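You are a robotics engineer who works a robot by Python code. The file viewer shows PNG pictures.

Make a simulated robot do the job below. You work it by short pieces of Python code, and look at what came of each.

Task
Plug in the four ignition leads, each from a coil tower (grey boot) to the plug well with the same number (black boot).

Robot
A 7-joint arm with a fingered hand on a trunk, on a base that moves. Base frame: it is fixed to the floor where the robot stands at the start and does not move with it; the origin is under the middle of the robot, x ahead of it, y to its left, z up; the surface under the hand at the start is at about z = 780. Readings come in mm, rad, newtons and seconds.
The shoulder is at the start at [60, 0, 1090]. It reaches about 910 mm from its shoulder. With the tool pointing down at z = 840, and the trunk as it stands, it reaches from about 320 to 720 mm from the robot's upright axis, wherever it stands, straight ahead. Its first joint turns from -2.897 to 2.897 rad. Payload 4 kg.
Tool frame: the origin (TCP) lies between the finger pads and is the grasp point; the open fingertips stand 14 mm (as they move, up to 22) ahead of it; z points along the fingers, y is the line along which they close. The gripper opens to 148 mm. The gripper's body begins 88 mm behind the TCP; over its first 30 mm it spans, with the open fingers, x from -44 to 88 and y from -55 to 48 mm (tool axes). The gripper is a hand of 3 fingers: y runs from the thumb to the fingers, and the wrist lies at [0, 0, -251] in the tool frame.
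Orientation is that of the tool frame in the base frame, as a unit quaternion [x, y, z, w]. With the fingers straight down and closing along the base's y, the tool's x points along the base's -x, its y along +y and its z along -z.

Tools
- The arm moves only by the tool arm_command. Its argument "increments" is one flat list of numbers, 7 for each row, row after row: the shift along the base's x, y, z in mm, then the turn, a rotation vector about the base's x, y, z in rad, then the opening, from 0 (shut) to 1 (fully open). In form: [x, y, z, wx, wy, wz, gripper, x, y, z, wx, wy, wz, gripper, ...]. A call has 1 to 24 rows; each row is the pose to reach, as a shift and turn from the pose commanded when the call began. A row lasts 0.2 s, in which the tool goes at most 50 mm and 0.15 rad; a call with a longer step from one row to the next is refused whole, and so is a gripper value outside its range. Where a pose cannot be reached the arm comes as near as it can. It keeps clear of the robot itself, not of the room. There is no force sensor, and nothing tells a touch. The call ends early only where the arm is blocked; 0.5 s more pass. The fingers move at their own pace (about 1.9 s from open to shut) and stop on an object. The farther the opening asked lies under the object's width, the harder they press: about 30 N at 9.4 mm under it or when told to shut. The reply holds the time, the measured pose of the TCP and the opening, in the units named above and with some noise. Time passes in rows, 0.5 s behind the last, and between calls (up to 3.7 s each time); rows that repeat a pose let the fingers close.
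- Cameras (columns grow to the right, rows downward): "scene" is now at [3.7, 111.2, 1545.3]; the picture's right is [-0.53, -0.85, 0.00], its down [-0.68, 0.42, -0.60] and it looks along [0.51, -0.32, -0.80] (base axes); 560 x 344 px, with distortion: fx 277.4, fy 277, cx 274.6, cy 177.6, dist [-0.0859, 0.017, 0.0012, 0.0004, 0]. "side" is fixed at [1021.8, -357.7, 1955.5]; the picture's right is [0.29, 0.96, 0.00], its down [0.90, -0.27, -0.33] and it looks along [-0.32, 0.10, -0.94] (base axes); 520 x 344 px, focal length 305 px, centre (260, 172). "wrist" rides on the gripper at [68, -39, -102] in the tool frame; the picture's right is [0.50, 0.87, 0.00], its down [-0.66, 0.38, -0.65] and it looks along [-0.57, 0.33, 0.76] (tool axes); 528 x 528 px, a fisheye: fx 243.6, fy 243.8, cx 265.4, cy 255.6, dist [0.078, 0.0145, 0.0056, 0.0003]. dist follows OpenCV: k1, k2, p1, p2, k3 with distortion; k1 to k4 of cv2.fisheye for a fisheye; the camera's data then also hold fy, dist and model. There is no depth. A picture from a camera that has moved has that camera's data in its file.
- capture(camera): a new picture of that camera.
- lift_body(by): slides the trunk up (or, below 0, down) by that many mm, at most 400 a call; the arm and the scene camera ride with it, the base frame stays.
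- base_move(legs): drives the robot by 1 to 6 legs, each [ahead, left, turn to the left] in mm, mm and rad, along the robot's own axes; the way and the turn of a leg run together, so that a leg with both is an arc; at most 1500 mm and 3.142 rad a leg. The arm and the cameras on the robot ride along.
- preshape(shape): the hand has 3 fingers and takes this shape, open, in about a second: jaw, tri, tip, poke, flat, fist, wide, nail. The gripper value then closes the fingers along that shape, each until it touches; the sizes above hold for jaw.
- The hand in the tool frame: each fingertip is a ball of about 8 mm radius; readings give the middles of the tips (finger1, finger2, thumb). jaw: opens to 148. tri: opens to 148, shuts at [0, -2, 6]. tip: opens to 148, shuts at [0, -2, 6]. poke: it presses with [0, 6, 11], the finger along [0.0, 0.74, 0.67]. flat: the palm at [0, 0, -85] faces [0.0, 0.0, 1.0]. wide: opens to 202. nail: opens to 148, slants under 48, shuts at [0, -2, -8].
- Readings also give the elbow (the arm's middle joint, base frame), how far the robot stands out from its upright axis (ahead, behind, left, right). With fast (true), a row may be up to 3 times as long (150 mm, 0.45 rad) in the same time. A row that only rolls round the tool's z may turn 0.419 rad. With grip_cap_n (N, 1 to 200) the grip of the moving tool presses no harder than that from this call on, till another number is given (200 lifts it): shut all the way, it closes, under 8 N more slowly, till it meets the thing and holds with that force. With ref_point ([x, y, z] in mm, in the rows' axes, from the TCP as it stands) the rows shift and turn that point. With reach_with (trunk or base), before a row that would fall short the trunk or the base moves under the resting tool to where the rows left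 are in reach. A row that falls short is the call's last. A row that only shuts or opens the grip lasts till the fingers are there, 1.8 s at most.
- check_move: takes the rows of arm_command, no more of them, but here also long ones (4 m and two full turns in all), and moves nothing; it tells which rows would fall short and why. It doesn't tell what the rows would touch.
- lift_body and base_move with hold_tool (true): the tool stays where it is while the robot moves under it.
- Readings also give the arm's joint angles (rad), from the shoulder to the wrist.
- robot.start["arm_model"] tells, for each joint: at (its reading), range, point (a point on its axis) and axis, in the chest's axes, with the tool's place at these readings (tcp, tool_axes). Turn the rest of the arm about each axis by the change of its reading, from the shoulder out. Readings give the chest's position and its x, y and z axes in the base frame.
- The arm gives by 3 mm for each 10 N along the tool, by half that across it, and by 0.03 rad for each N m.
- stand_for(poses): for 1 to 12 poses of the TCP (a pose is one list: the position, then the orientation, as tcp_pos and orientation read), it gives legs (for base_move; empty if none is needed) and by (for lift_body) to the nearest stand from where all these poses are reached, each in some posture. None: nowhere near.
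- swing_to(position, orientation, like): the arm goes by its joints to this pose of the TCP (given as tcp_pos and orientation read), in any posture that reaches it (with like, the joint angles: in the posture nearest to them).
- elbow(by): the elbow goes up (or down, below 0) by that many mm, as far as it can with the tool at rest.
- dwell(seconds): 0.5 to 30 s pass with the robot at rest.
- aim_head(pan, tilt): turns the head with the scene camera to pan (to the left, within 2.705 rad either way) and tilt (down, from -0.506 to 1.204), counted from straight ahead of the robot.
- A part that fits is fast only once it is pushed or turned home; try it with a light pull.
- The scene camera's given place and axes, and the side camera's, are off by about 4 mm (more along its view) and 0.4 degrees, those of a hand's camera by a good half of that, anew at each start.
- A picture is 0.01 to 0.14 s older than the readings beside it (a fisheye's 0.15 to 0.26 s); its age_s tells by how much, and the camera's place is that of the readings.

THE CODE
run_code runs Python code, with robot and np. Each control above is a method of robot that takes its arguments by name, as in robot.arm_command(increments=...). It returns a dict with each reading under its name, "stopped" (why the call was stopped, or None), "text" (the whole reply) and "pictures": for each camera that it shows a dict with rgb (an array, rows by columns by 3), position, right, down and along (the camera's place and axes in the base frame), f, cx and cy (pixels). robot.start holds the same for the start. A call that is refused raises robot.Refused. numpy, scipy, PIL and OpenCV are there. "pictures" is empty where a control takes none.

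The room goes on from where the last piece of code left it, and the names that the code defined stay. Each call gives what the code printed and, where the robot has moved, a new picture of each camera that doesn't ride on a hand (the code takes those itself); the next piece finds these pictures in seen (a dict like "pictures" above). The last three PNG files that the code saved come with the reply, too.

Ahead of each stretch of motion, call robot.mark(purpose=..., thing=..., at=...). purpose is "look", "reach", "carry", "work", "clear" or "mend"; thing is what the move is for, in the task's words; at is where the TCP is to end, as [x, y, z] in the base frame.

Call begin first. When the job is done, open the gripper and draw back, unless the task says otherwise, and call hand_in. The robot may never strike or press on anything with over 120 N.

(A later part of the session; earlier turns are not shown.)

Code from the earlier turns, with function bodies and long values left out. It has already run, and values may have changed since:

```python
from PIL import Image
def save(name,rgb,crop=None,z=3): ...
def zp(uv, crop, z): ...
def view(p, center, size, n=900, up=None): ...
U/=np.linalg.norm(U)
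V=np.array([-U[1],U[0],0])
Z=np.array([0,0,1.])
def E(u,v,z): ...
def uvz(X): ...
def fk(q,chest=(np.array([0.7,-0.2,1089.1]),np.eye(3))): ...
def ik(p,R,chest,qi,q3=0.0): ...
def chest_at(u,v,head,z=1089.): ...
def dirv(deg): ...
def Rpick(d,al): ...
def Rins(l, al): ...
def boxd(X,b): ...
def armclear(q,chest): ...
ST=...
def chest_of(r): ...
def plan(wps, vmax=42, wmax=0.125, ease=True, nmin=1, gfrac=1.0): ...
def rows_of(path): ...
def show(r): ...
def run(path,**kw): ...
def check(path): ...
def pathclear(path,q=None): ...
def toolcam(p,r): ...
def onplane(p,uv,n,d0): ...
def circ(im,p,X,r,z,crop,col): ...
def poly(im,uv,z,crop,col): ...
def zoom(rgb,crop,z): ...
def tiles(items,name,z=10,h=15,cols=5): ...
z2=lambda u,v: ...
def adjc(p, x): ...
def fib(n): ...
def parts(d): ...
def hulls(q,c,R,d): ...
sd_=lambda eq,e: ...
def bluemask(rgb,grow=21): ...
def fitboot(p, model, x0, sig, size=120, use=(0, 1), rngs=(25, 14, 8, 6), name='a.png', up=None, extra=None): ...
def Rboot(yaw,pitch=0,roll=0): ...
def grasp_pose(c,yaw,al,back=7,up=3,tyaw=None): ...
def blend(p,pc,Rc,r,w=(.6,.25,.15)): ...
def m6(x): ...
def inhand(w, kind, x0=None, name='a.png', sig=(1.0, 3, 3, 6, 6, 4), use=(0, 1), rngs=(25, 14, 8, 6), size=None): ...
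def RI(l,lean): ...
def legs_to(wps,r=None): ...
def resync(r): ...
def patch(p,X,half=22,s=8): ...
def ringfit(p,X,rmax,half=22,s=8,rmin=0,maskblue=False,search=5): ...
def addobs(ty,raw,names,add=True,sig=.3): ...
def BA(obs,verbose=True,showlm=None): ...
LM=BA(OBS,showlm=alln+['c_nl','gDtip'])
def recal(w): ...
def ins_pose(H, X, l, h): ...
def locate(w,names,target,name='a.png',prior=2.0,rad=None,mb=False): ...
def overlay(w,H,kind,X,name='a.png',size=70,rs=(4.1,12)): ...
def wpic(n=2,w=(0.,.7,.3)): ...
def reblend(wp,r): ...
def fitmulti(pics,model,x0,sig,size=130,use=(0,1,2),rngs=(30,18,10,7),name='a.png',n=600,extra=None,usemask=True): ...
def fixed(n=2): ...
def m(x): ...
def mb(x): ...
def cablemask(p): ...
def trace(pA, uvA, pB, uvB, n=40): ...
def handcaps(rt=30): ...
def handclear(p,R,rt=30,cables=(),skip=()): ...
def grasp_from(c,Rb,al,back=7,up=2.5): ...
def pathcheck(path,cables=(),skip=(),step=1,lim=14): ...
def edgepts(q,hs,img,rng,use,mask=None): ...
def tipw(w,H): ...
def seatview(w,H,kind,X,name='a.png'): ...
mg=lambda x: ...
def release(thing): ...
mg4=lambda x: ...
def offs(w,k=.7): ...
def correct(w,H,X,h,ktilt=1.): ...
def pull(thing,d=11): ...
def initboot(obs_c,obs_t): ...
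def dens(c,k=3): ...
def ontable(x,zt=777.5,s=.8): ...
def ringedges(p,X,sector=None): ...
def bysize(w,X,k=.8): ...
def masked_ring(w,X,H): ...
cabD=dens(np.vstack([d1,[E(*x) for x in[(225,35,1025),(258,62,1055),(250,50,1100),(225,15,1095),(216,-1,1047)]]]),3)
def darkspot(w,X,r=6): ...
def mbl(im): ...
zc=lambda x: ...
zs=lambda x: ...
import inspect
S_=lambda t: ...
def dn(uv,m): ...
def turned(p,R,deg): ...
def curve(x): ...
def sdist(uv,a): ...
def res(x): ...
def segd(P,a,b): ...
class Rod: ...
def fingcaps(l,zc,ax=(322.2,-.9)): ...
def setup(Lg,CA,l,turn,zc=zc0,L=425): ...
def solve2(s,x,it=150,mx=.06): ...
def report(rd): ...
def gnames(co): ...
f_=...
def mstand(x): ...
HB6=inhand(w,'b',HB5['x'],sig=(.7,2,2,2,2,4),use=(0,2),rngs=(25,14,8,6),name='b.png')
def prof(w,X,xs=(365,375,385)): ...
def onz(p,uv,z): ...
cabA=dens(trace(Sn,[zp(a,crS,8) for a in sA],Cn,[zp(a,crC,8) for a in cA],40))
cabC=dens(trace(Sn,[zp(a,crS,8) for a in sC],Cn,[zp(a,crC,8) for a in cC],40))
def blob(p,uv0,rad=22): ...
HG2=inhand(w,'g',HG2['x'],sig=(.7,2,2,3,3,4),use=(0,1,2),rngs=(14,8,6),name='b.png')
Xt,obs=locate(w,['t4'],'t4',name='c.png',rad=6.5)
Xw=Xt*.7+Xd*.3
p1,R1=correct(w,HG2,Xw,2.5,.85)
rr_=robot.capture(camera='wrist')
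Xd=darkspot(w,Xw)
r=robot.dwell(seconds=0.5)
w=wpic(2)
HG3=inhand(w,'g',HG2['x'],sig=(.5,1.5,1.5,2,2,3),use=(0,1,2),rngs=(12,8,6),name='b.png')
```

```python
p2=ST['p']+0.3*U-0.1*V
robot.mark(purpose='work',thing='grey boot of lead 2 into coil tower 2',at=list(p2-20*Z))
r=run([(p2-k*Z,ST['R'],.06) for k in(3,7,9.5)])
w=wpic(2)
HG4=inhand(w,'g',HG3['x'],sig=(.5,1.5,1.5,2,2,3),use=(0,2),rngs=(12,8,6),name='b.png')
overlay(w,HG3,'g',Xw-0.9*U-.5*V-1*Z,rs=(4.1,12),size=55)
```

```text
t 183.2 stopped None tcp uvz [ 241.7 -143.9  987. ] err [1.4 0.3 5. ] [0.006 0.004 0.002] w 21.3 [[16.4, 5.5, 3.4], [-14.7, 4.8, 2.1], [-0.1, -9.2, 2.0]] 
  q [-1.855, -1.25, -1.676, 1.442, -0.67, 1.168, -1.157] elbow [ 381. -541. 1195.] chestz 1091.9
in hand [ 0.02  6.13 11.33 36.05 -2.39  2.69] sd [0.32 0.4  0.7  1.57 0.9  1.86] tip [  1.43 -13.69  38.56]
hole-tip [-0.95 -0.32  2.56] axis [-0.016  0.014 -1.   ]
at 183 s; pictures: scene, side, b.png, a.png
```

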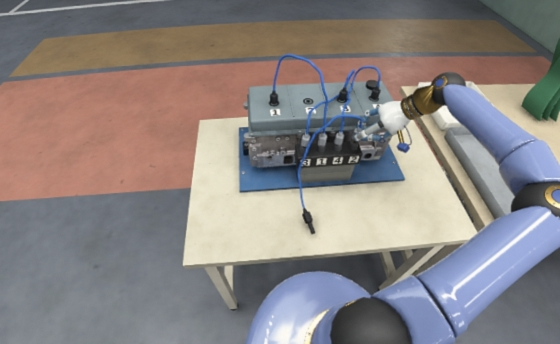

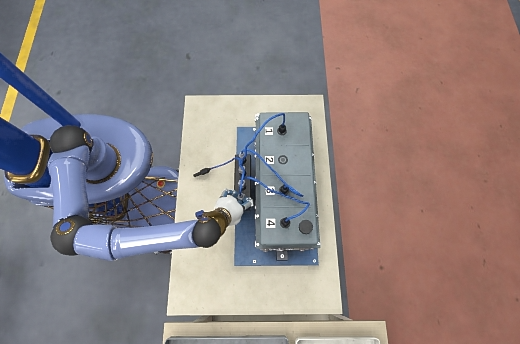

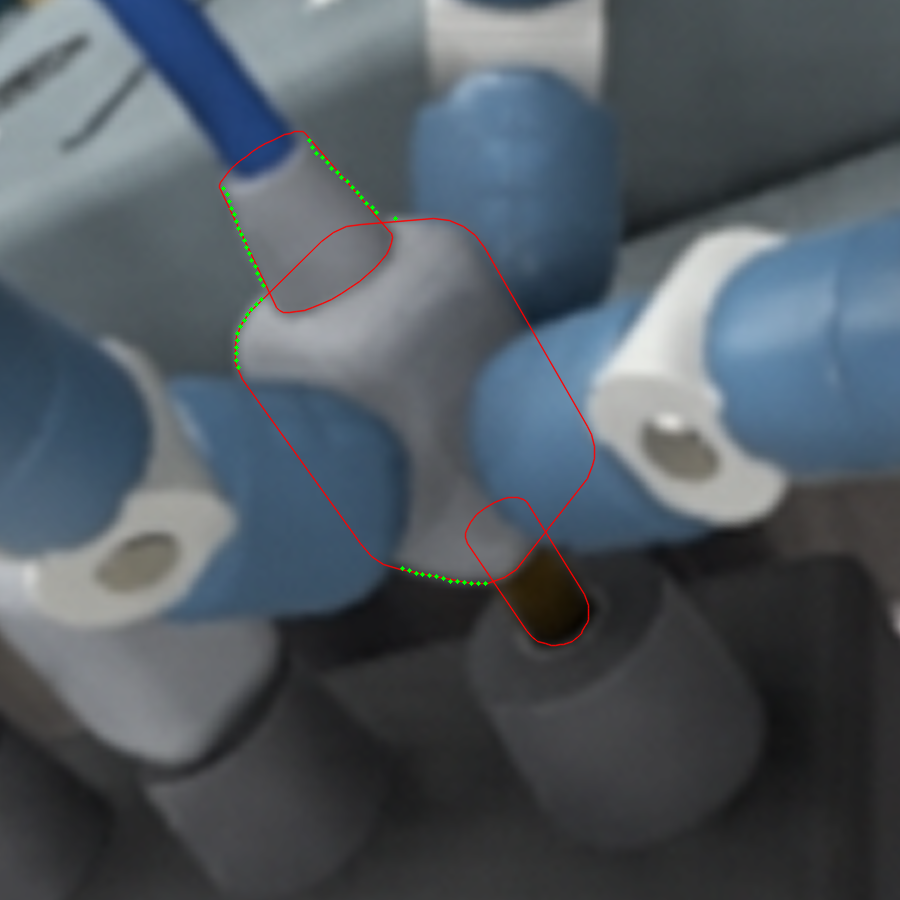

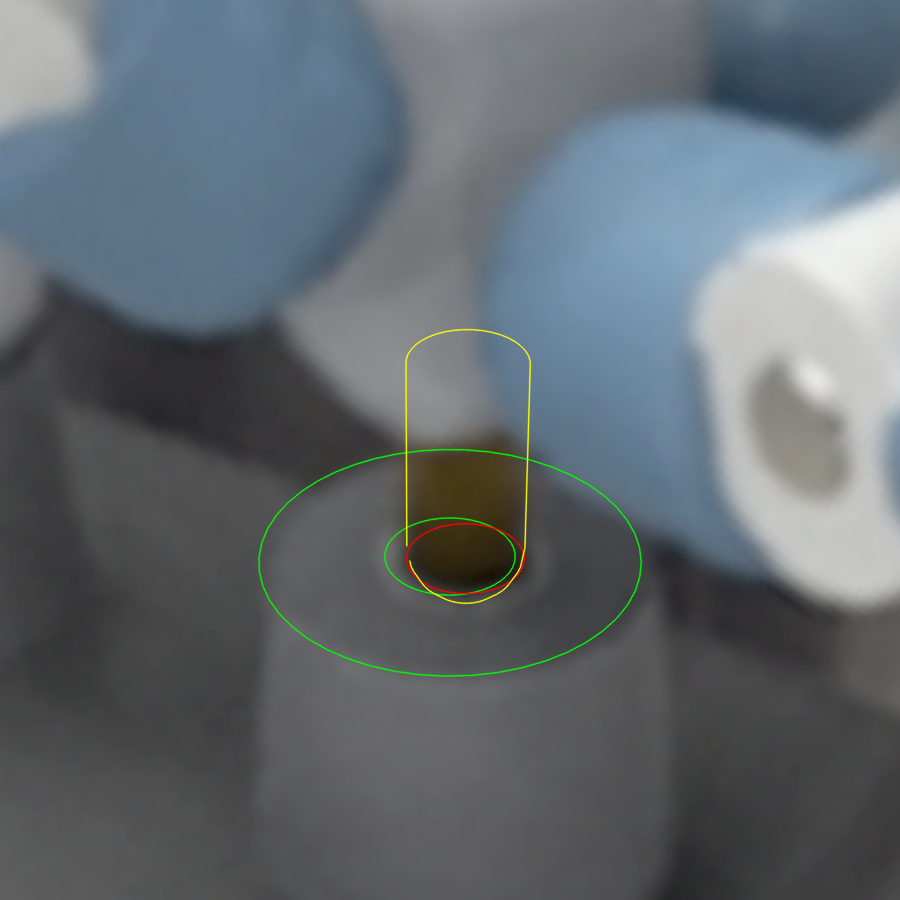

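```python
r=robot.dwell(seconds=0.5);show(r)
w=wpic(3)
HG4=inhand(w,'g',HG3['x'],sig=(.5,1.5,1.5,2,2,3),use=(0,2),rngs=(12,8,6),name='b.png')
overlay(w,HG4,'g',Xw,rs=(4.1,12),size=45)
q=view(w,Xw+3*Z,36,900);Image.fromarray((255*np.clip(q['rgb']/110.,0,1)**.7).astype(np.uint8)).save('c.png')
```

```text
t 183.7 stopped None tcp uvz [ 241.5 -143.9  987. ] err [1.2 0.4 5. ] [ 0.006  0.003 -0.001] w 20.9 [[16.4, 5.5, 3.4], [-14.7, 4.8, 2.1], [-0.1, -9.2, 2.0]] 
  q [-1.855, -1.25, -1.676, 1.442, -0.67, 1.168, -1.157] elbow [ 381. -541. 1195.] chestz 1091.8
in hand [ 0.05  6.19 11.24 35.93 -2.48  2.65] sd [0.32 0.4  0.69 1.56 0.89 1.85] tip [  1.51 -13.57  38.5 ]
hole-tip [0.19 0.41 2.94] axis [-0.022  0.005 -1.   ]
at 184 s; pictures: scene, side, b.png, a.png, c.png
```

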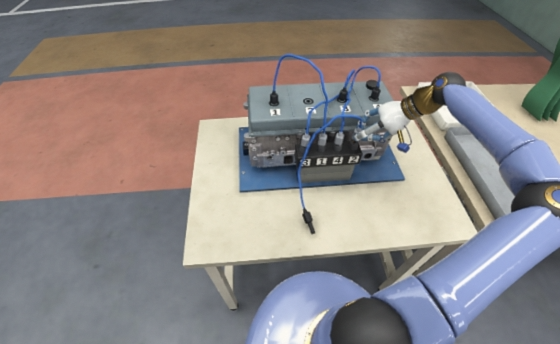

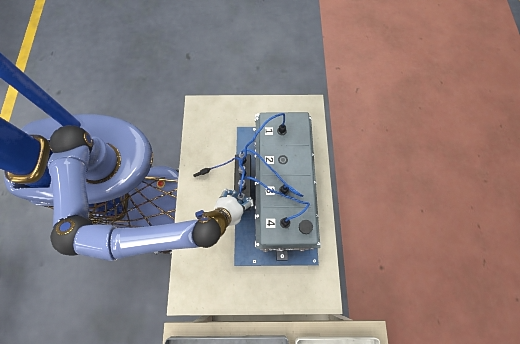

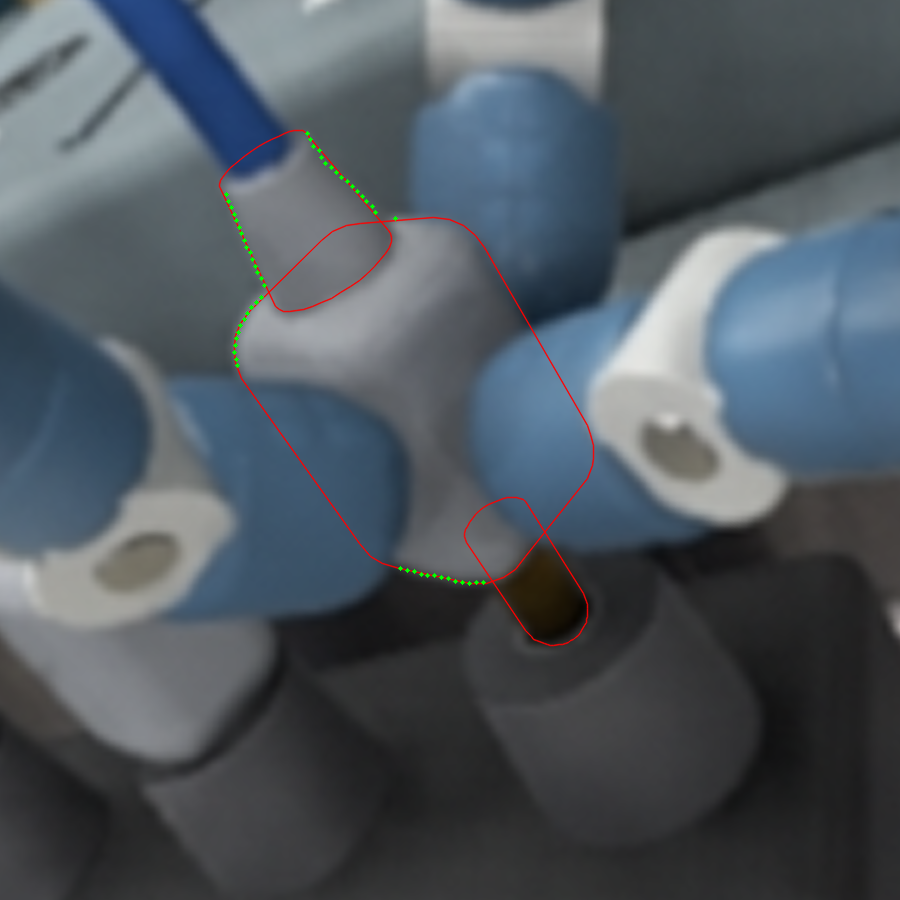

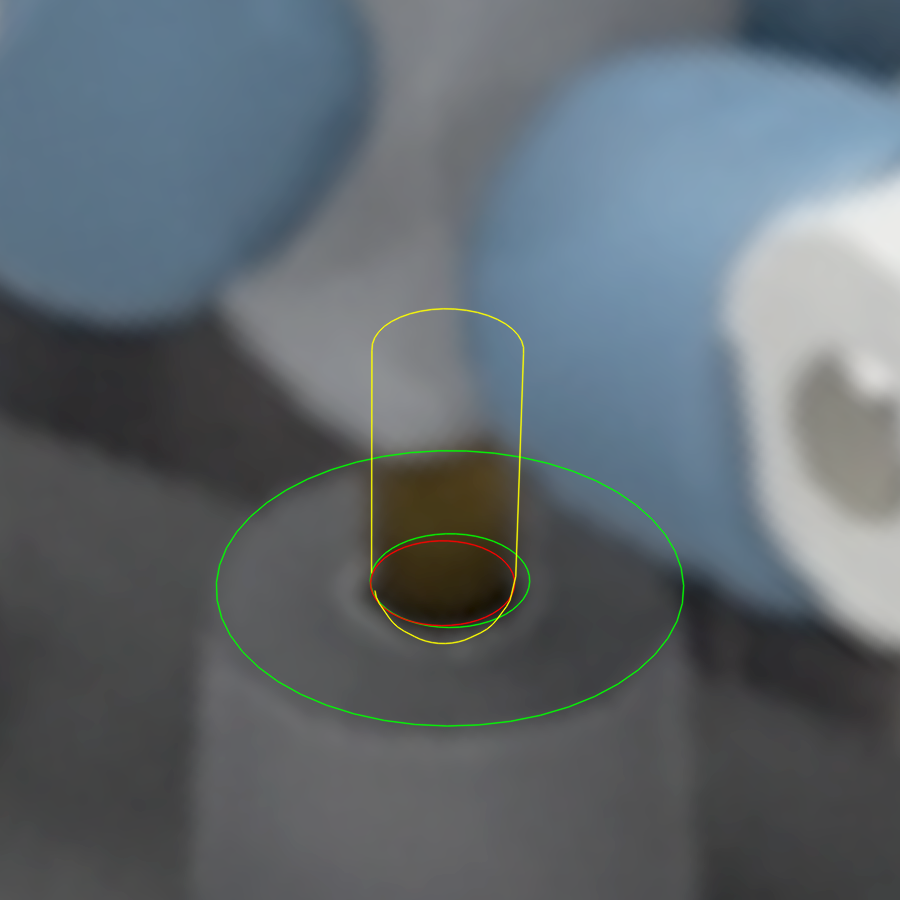

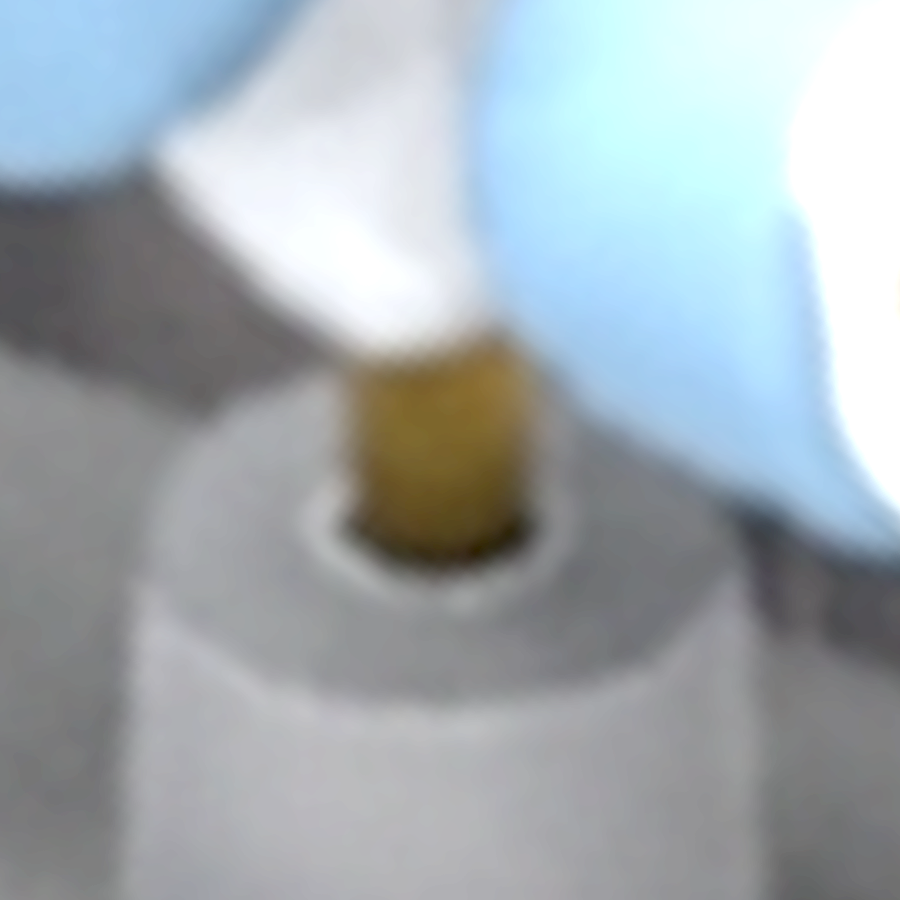

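```python
p2=ST['p']+0.8*dirv(302)
r=run([(p2-k*Z,ST['R'],.06) for k in(1,3.5,6)])
w=wpic(3)
HG5=inhand(w,'g',HG3['x'],sig=(.5,1.5,1.5,2,2,3),use=(0,2),rngs=(12,8,6),name='b.png')
overlay(w,HG5,'g',Xw,rs=(4.1,12),size=45)
```

```text
t 184.8 stopped None tcp uvz [ 242.  -144.9  978.9] err [1.3 0.1 2.9] [ 0.003  0.002 -0.003] w 21.0 [[16.4, 5.5, 3.4], [-14.7, 4.8, 2.1], [-0.1, -9.2, 2.0]] 
  q [-1.854, -1.255, -1.686, 1.452, -0.679, 1.154, -1.155] elbow [ 384. -541. 1194.] chestz 1091.7
in hand [ 0.04  6.54 11.3  35.88 -2.61  1.95] sd [0.31 0.39 0.66 1.5  0.86 1.91] tip [  1.58 -13.19  38.58]
hole-tip [-0.03  1.4  10.9 ] axis [-0.022 -0.    -1.   ]
at 185 s; pictures: scene, side, b.png, a.png
```

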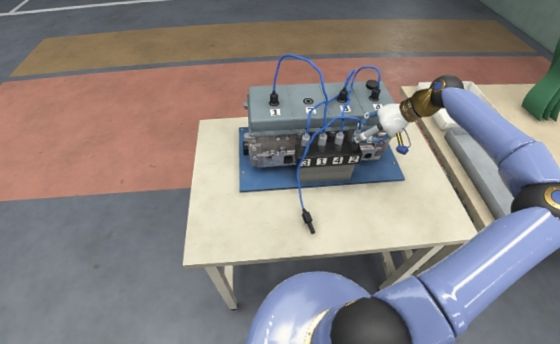

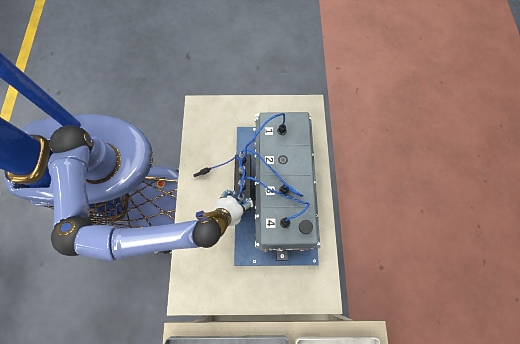

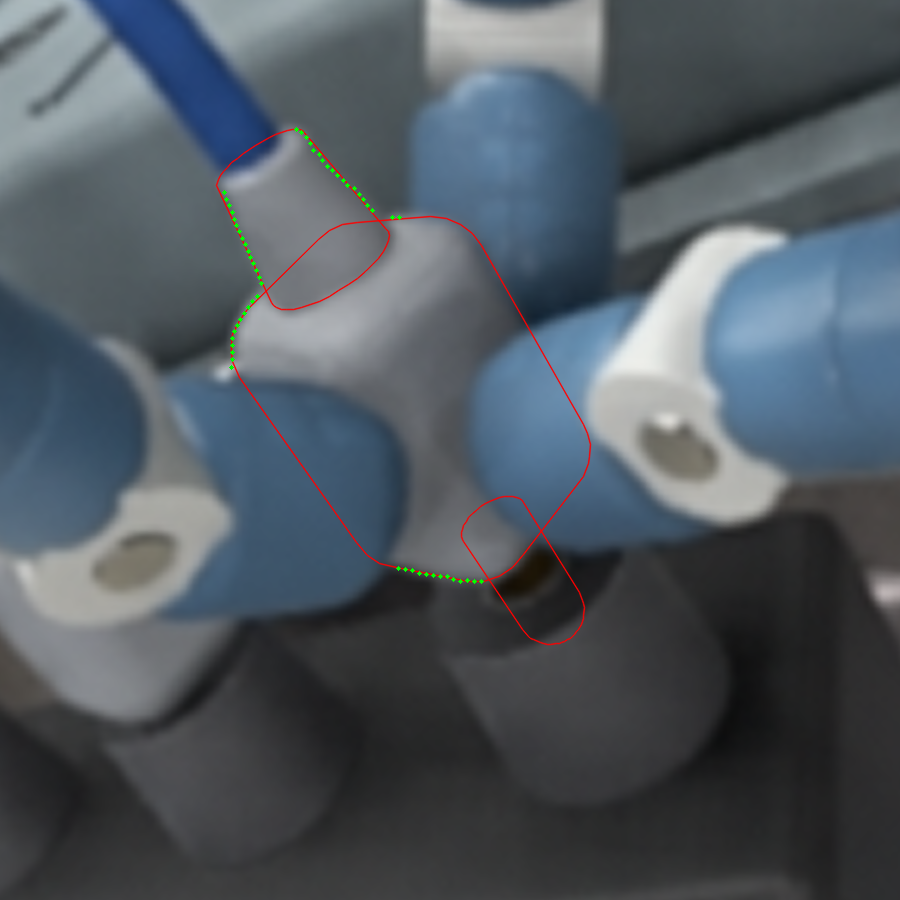

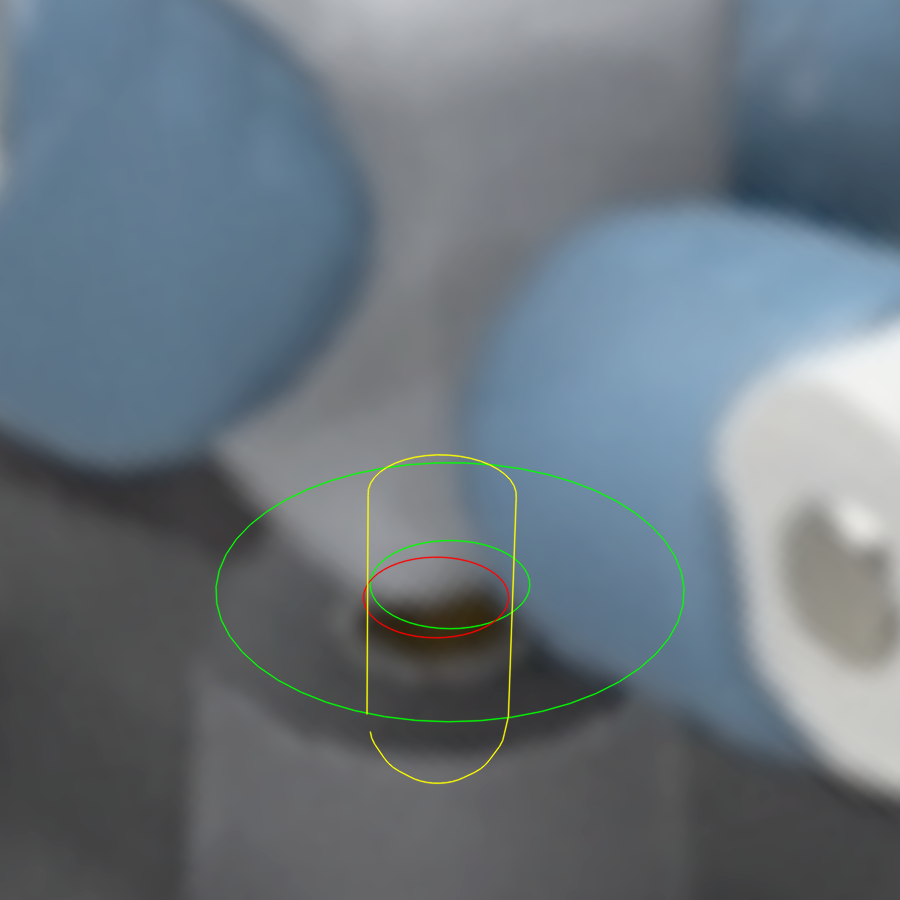

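```python
p4=ST['p'].copy()
robot.mark(purpose='work',thing='press grey boot of lead 2 home on coil tower 2',at=list(p4-6*Z))
r=run([(p4-k*Z,ST['R'],.06) for k in(4,8,11.5,14,15.3)])
w=wpic(3)
HG6=inhand(w,'g',HG5['x'],sig=(.5,1.5,1.5,2,2,3),use=(0,2),rngs=(18,10,6),name='b.png')
seatview(w,HG6,'g',Xw-.6*Z-.8*V)
q=prof(w,Xw-.6*Z-.8*V)
```

```text
t 186.0 stopped None tcp uvz [ 242.9 -144.8  972. ] err [ 2.1  0.1 11.3] [ 0.008  0.002 -0.002] w 23.8 [[15.2, 7.2, 2.6], [-16.2, 5.4, 3.0], [-0.3, -5.6, -1.0]] 
  q [-1.855, -1.234, -1.738, 1.463, -0.63, 1.112, -1.197] elbow [ 380. -538. 1198.] chestz 1092.3
in hand [-0.08  7.37 10.24 36.71 -2.55  2.28] sd [0.3  0.39 0.63 1.46 0.9  2.  ] tip [  1.42 -12.75  37.23]
front face - seat [ 1.27 -0.46  1.63]
365 [(521, np.float64(-5.48)), (537, np.float64(4.12)), (554, np.float64(-0.41))]
375 [(501, np.float64(-0.41)), (525, np.float64(-5.2)), (540, np.float64(3.94)), (555, np.float64(-0.52))]
385 [(500, np.float64(-0.47)), (526, np.float64(-5.47)), (542, np.float64(3.71)), (556, np.float64(-0.53))]
at 186 s; pictures: scene, side, b.png, a.png
```

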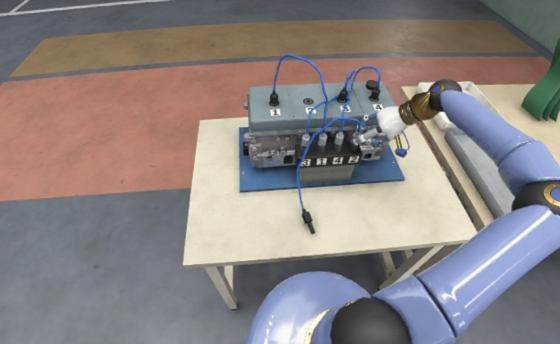

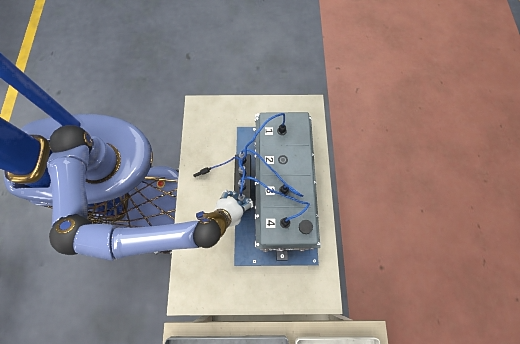

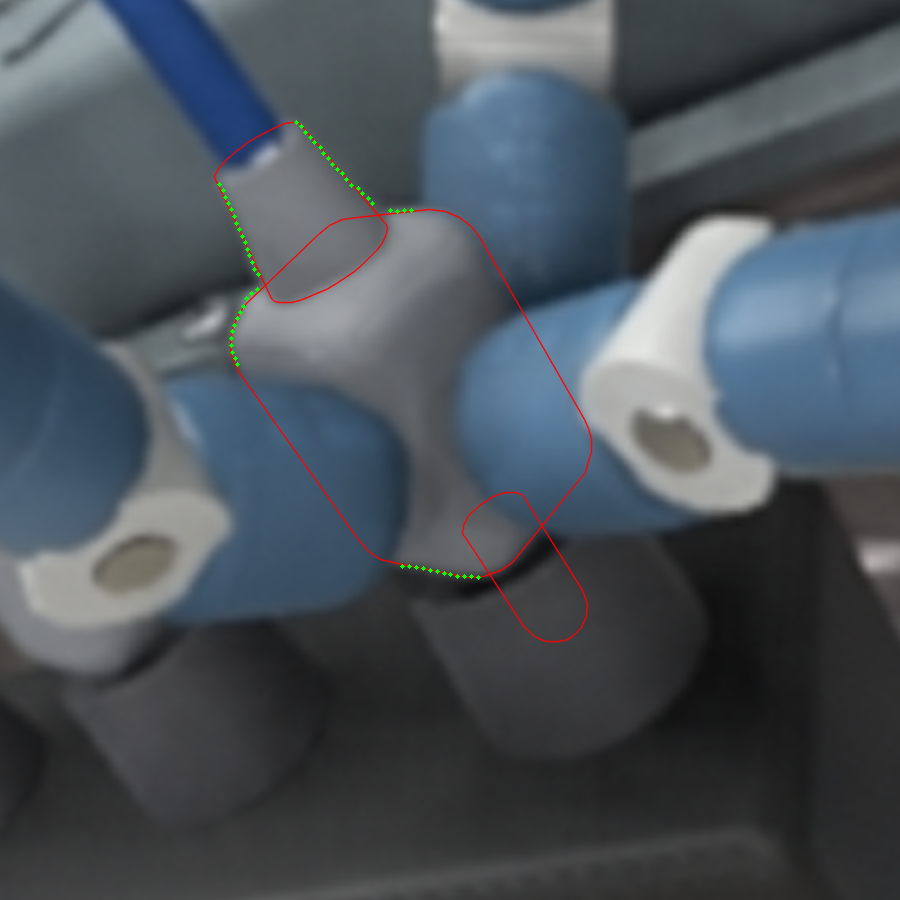

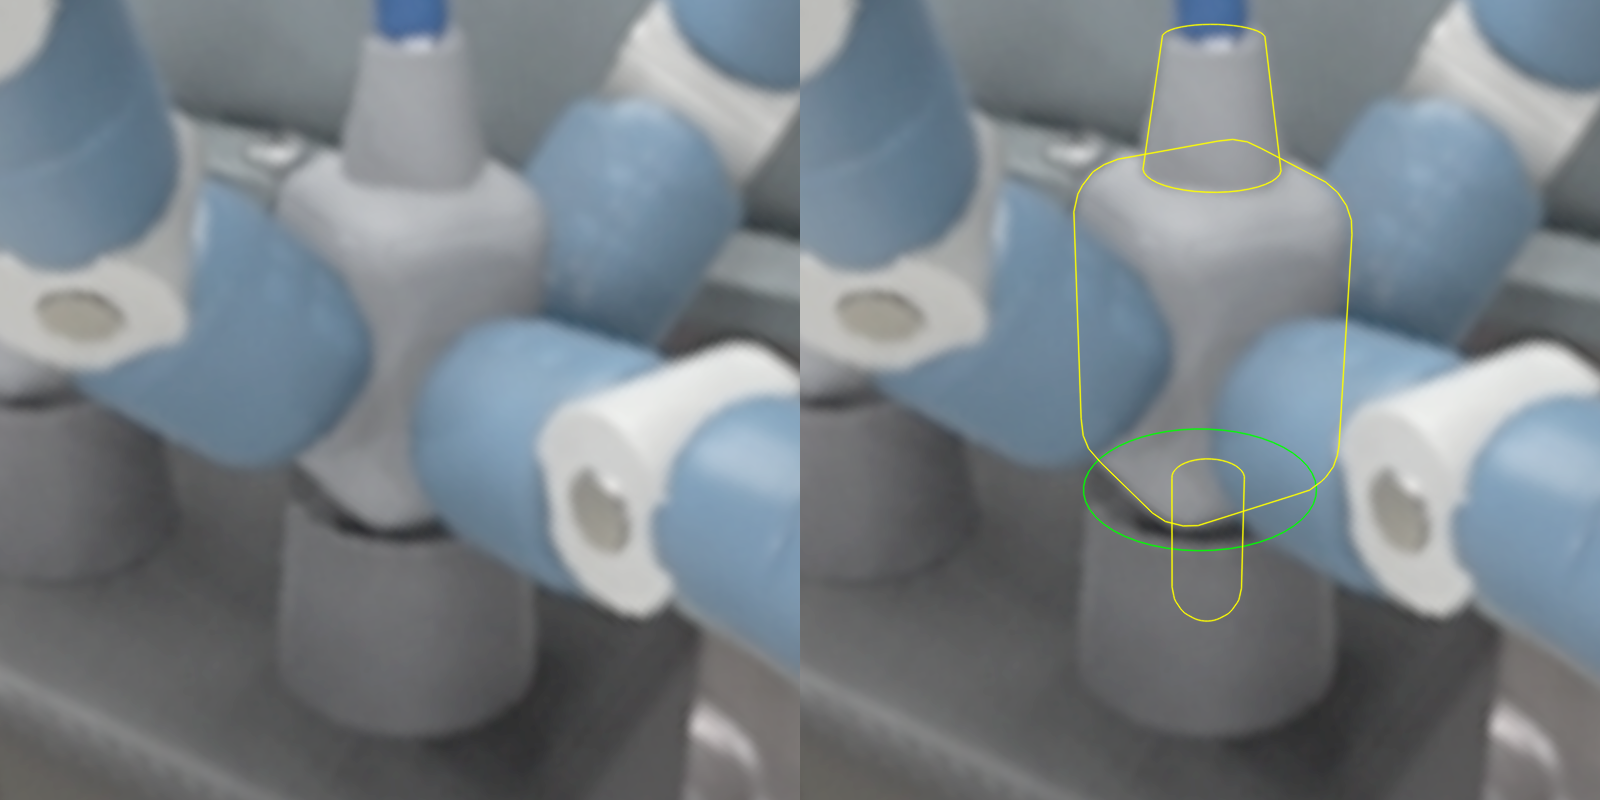

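```python
r=pull('grey boot on coil tower 2',13.5)
w=wpic(3)
HG7=inhand(w,'g',HG3['x'],sig=(.5,1.5,1.5,2,2,3),use=(0,2),rngs=(18,10,6),name='b.png')
seatview(w,HG7,'g',Xw-.6*Z-.8*V)
q=prof(w,Xw-.6*Z-.8*V)
```

```text
t 186.9 stopped None tcp uvz [ 240.2 -144.2  975.5] err [-0.6  0.8  1.3] [-0.004 -0.001 -0.003] w 24.0 [[16.1, 4.7, 3.5], [-16.0, 2.4, 2.1], [0.1, -7.9, 0.0]] 
  q [-1.861, -1.222, -1.737, 1.461, -0.63, 1.122, -1.185] elbow [ 379. -539. 1202.] chestz 1089.3
in hand [ 0.02  5.4  11.05 36.78 -2.14  1.92] sd [0.31 0.4  0.68 1.59 0.89 2.06] tip [  1.28 -14.76  38.02]
front face - seat [ 0.51 -0.21  2.32]
365 [(514, np.float64(-4.73)), (531, np.float64(4.39)), (545, np.float64(-0.38))]
375 [(517, np.float64(-4.79)), (533, np.float64(4.35)), (547, np.float64(-0.51))]
385 [(491, np.float64(-0.54)), (518, np.float64(-4.66)), (534, np.float64(4.34)), (548, np.float64(-0.48))]
at 187 s; pictures: scene, side, b.png, a.png
```

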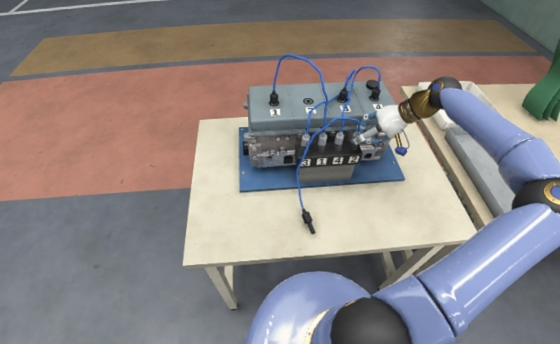

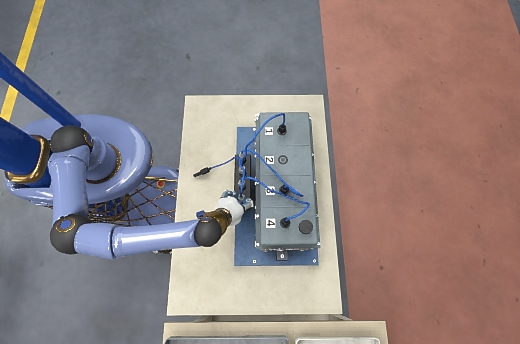

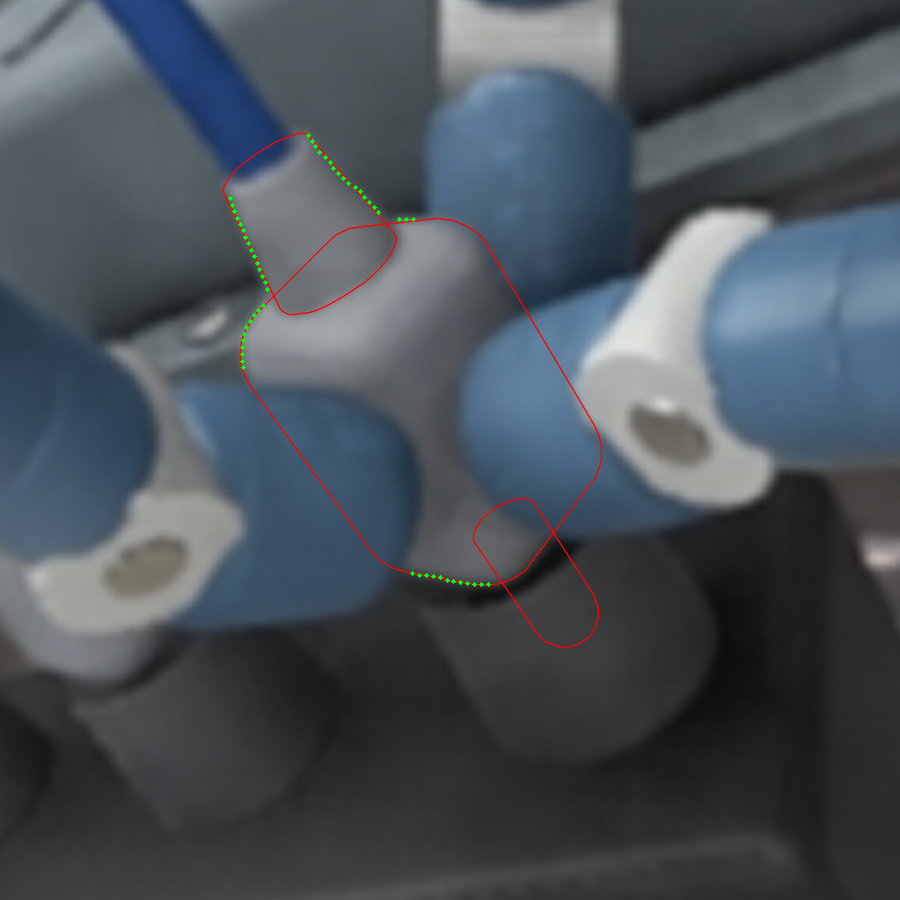

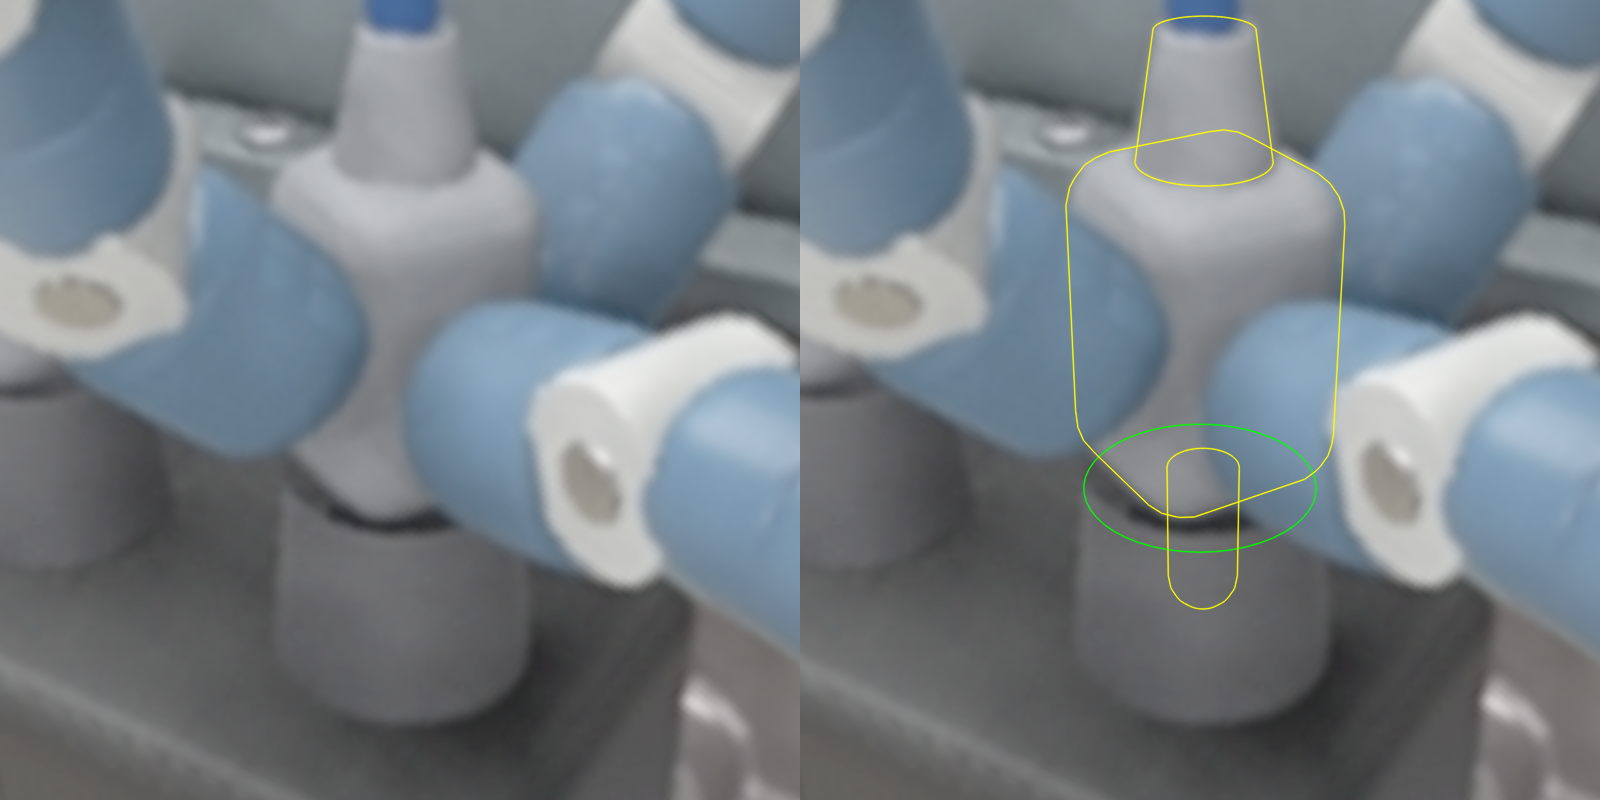

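```python
r=run([(ST['p']+1.5*Z,ST['R'],.06),(ST['p']+2.5*Z,ST['R'],.06)])
w=wpic(3)
HG7=inhand(w,'g',HG7['x'],sig=(.5,1.5,1.5,2,2,3),use=(0,2),rngs=(18,10,6),name='b.png')
q=prof(w,Xw-.6*Z-.8*V)
Cn,Sn=fixed(4)
crS=(185,135,275,215);crC=(280,100,380,245)
save('a.png',Sn['rgb'],crS,12);save('b.png',Cn['rgb'],crC,8)
```

```text
t 187.4 stopped None tcp uvz [ 240.3 -143.9  974.8] err [-0.4  1.  -1.9] [-0.004 -0.001 -0.003] w 24.0 [[15.3, 3.7, 2.8], [-15.9, 1.8, 2.7], [0.1, -7.9, 0.0]] 
  q [-1.862, -1.22, -1.737, 1.459, -0.628, 1.124, -1.185] elbow [ 377. -539. 1198.] chestz 1089.5
in hand [ 0.06  5.05 11.3  36.86 -2.43  3.02] sd [0.3  0.37 0.63 1.48 0.89 1.98] tip [  1.49 -15.15  38.24]
365 [(497, np.float64(-0.86)), (517, np.float64(-4.64)), (535, np.float64(4.37)), (550, np.float64(-0.4)), (601, np.float64(-0.41))]
375 [(496, np.float64(-0.57)), (521, np.float64(-4.71)), (536, np.float64(4.36)), (551, np.float64(-0.47))]
385 [(496, np.float64(-0.69)), (521, np.float64(-4.48)), (537, np.float64(4.06)), (551, np.float64(-0.43))]
at 187 s; pictures: scene, side, a.png, b.png
```

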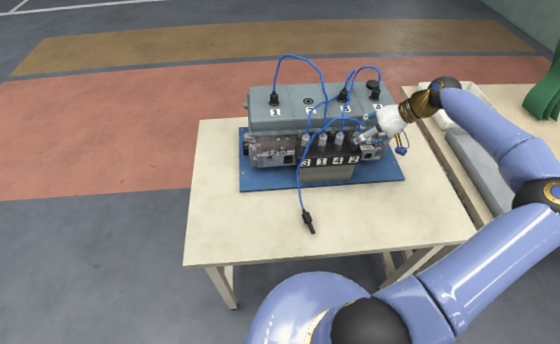

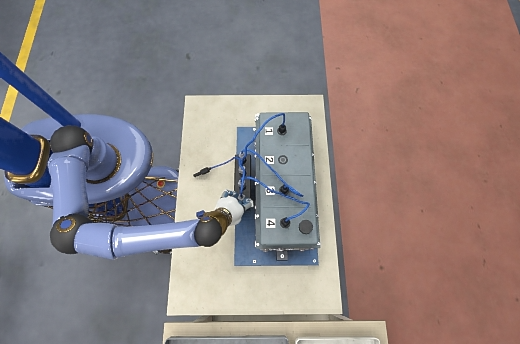

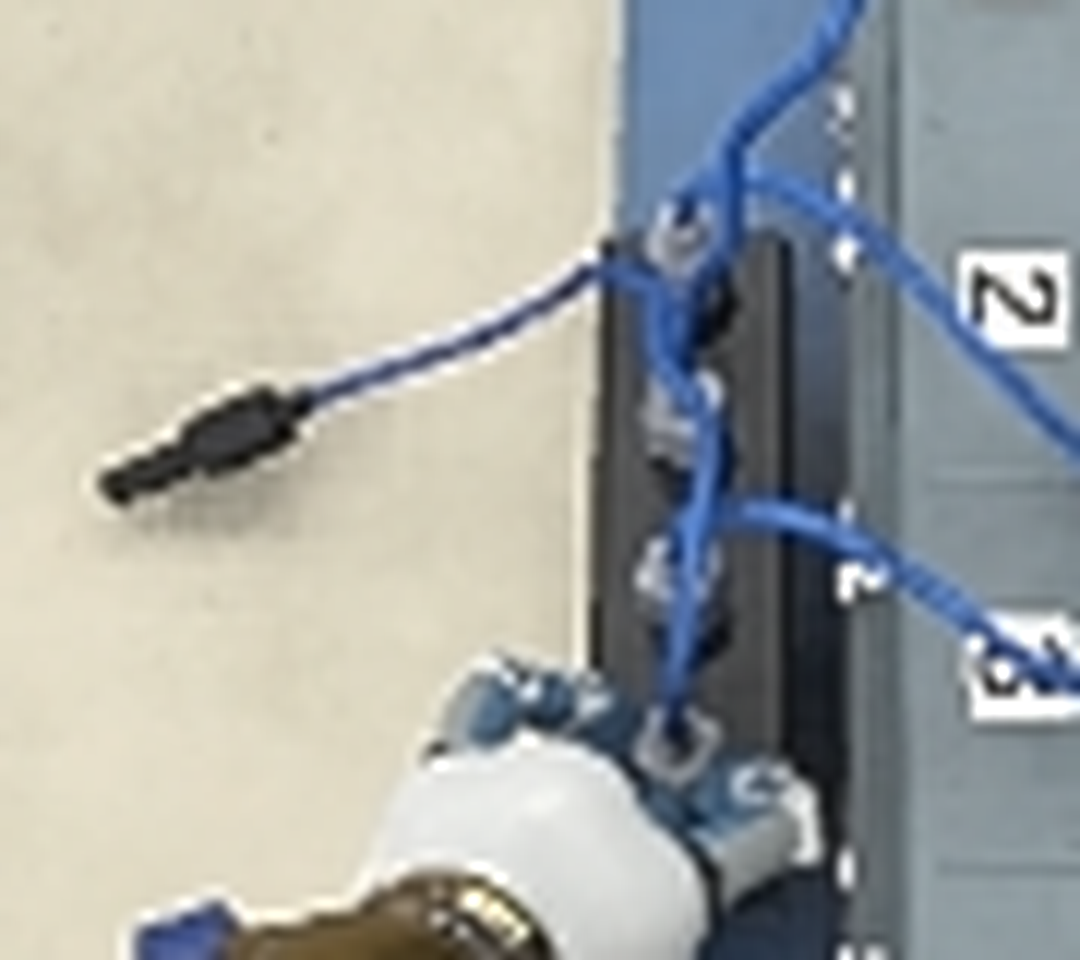

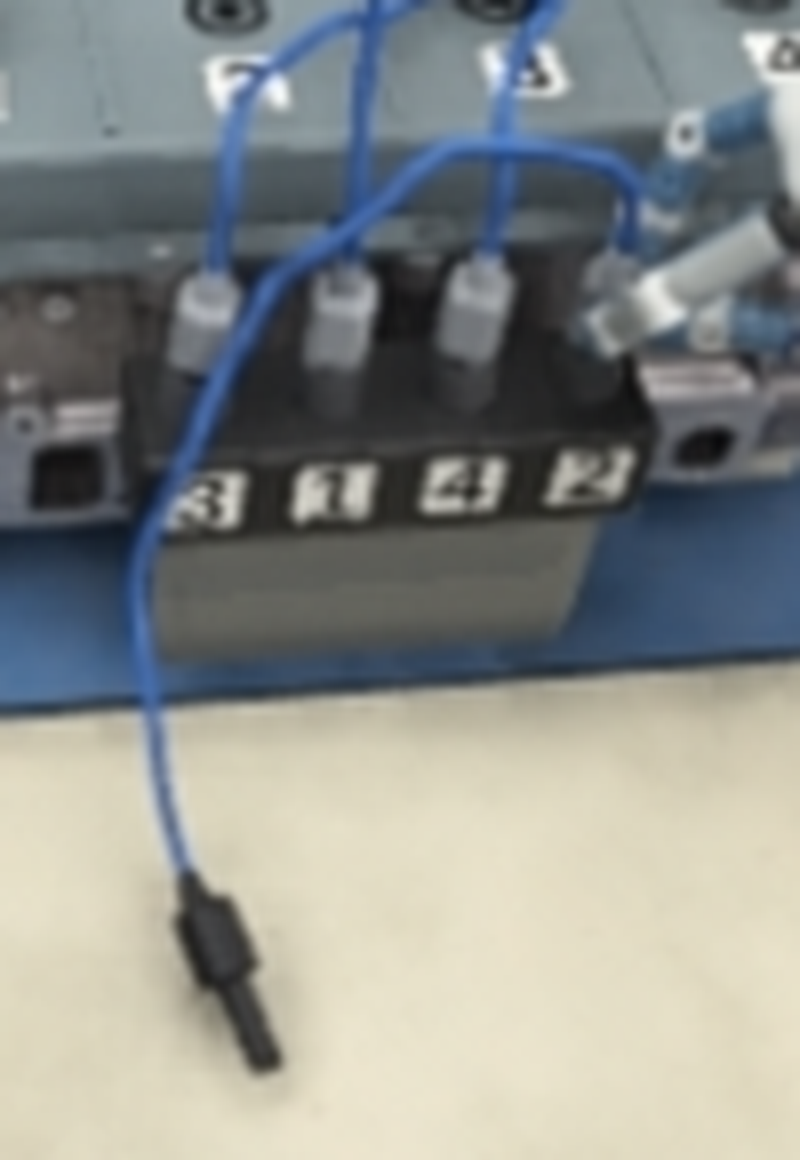

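```python
x0_=initboot([(Sn,zp((238,433),crS,12)),(Cn,zp((215,940),crC,8))],[(Sn,zp((108,490),crS,12)),(Cn,zp((265,1068),crC,8))])
best=[]
for ro in(-20,0,20):
    x_=x0_.copy();x_[5]=ro
    xb,sd=fitmulti([Cn,Sn],mb,x_,[5,5,5,8,8,25],extra=ontable,use=(0,1,2),name='a.png');print(xb.round(1),sd.round(1))
sB=[(315,400),(400,368),(480,335),(560,290),(600,268),(655,285),(660,345),(700,405),(708,460),(692,580),(678,690),(675,730)]
cB_=[(188,872),(162,780),(148,690),(143,580),(175,480),(225,370),(280,275),(360,225),(450,152),(530,148),(610,165),(632,205),(625,250)]
cabB=dens(trace(Sn,[zp(a,crS,12) for a in sB],Cn,[zp(a,crC,8) for a in cB_],40))
print(np.array([uvz(a) for a in cabB[::8]]).round(0).tolist())
ch=chest_of(ST['r'])
for l_ in range(190,350,10):
    p_,R_=ins_pose(HB6,LM['w2'],l_,-34.5-2)
    hc=handclear(p_,R_,17,(cabA,cabC,cabD));p2_=p_+62*Z;hc2=handclear(p2_,R_,17,(cabA,cabC,cabD))
    print(l_,int(np.linalg.norm(p2_-251*R_[:,2]-E(82,-662,1090))),{k:v for k,v in hc.items() if k!='cover'},'| hover',hc2)
```

```text
[  75. -299.  802.] [  89. -345.  784.] [0.4, 0.4] [0.6, 0.6]
[  74.8 -299.5  800.6  287.9   19.9  -18.5] [0.4 0.7 1.  0.9 1.5 8.4]
[  74.9 -299.5  800.6  287.9   20.   -12.8] [0.4 0.7 1.  0.9 1.5 8.6]
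[  74.9 -299.5  800.6  287.9   20.    37.7] [0.4 0.7 1.  0.9 1.6 7.8]
[[67.0, -273.0, 810.0], [64.0, -254.0, 819.0], [61.0, -235.0, 830.0], [58.0, -217.0, 843.0], [58.0, -199.0, 865.0], [63.0, -180.0, 901.0], [82.0, -159.0, 960.0], [107.0, -146.0, 1000.0], [131.0, -143.0, 1017.0], [150.0, -133.0, 1031.0], [168.0, -130.0, 1037.0], [184.0, -131.0, 1039.0], [199.0, -133.0, 1038.0], [213.0, -135.0, 1035.0], [225.0, -137.0, 1025.0]]
190 677 {'eng': (27, 'th'), 'w1': (5, 'th'), 1: (-37, 'palm'), 2: (22, 'f2')} | hover {1: (-33, 'palm')}
200 651 {'eng': (27, 'th'), 'w1': (14, 'th'), 1: (-23, 'palm'), 2: (20, 'f2')} | hover {1: (-39, 'palm')}
210 626 {'eng': (27, 'th'), 'w1': (27, 'th'), 1: (-10, 'palm'), 2: (18, 'f2')} | hover {1: (-41, 'palm')}
220 603 {'eng': (27, 'th'), 'w1': (29, 'cam'), 1: (-4, 'palm'), 2: (18, 'f2')} | hover {1: (-43, 'palm')}
230 582 {'eng': (27, 'th'), 1: (-3, 'palm'), 2: (19, 'f2')} | hover {1: (-44, 'palm')}
240 565 {'eng': (27, 'th'), 1: (-3, 'wrist'), 2: (20, 'f2')} | hover {1: (-46, 'palm')}
250 553 {'eng': (27, 'th'), 1: (-10, 'wrist'), 2: (13, 'th')} | hover {1: (-47, 'palm')}
260 546 {'eng': (27, 'th'), 1: (-22, 'palm'), 2: (1, 'th')} | hover {1: (-41, 'palm')}
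270 544 {'eng': (27, 'th'), 1: (-36, 'wrist'), 2: (-10, 'th')} | hover {1: (-32, 'palm')}
280 548 {'eng': (27, 'th'), 1: (-27, 'palm'), 2: (-9, 'th')} | hover {1: (-22, 'palm')}
290 558 {'eng': (27, 'th'), 1: (-15, 'palm'), 2: (-2, 'th')} | hover {1: (-10, 'palm')}
300 572 {'eng': (27, 'th'), 1: (-11, 'cam'), 2: (-3, 'th')} | hover {1: (2, 'palm')}
310 591 {'eng': (27, 'th'), 0: (29, 'th'), 1: (-18, 'cam'), 2: (-6, 'th')} | hover {1: (6, 'cam')}
320 613 {'eng': (27, 'th'), 0: (26, 'th'), 1: (-4, 'cam'), 2: (-8, 'th')} | hover {1: (17, 'cam')}
330 637 {'eng': (27, 'th'), 'w3': (29, 'th'), 0: (26, 'th'), 1: (17, 'cam'), 2: (-10, 'th')} | hover {}
340 662 {'eng': (27, 'th'), 'w3': (15, 'th'), 0: (27, 'cam'), 2: (-9, 'th')} | hover {}
at 187 s; pictures: a.png
```

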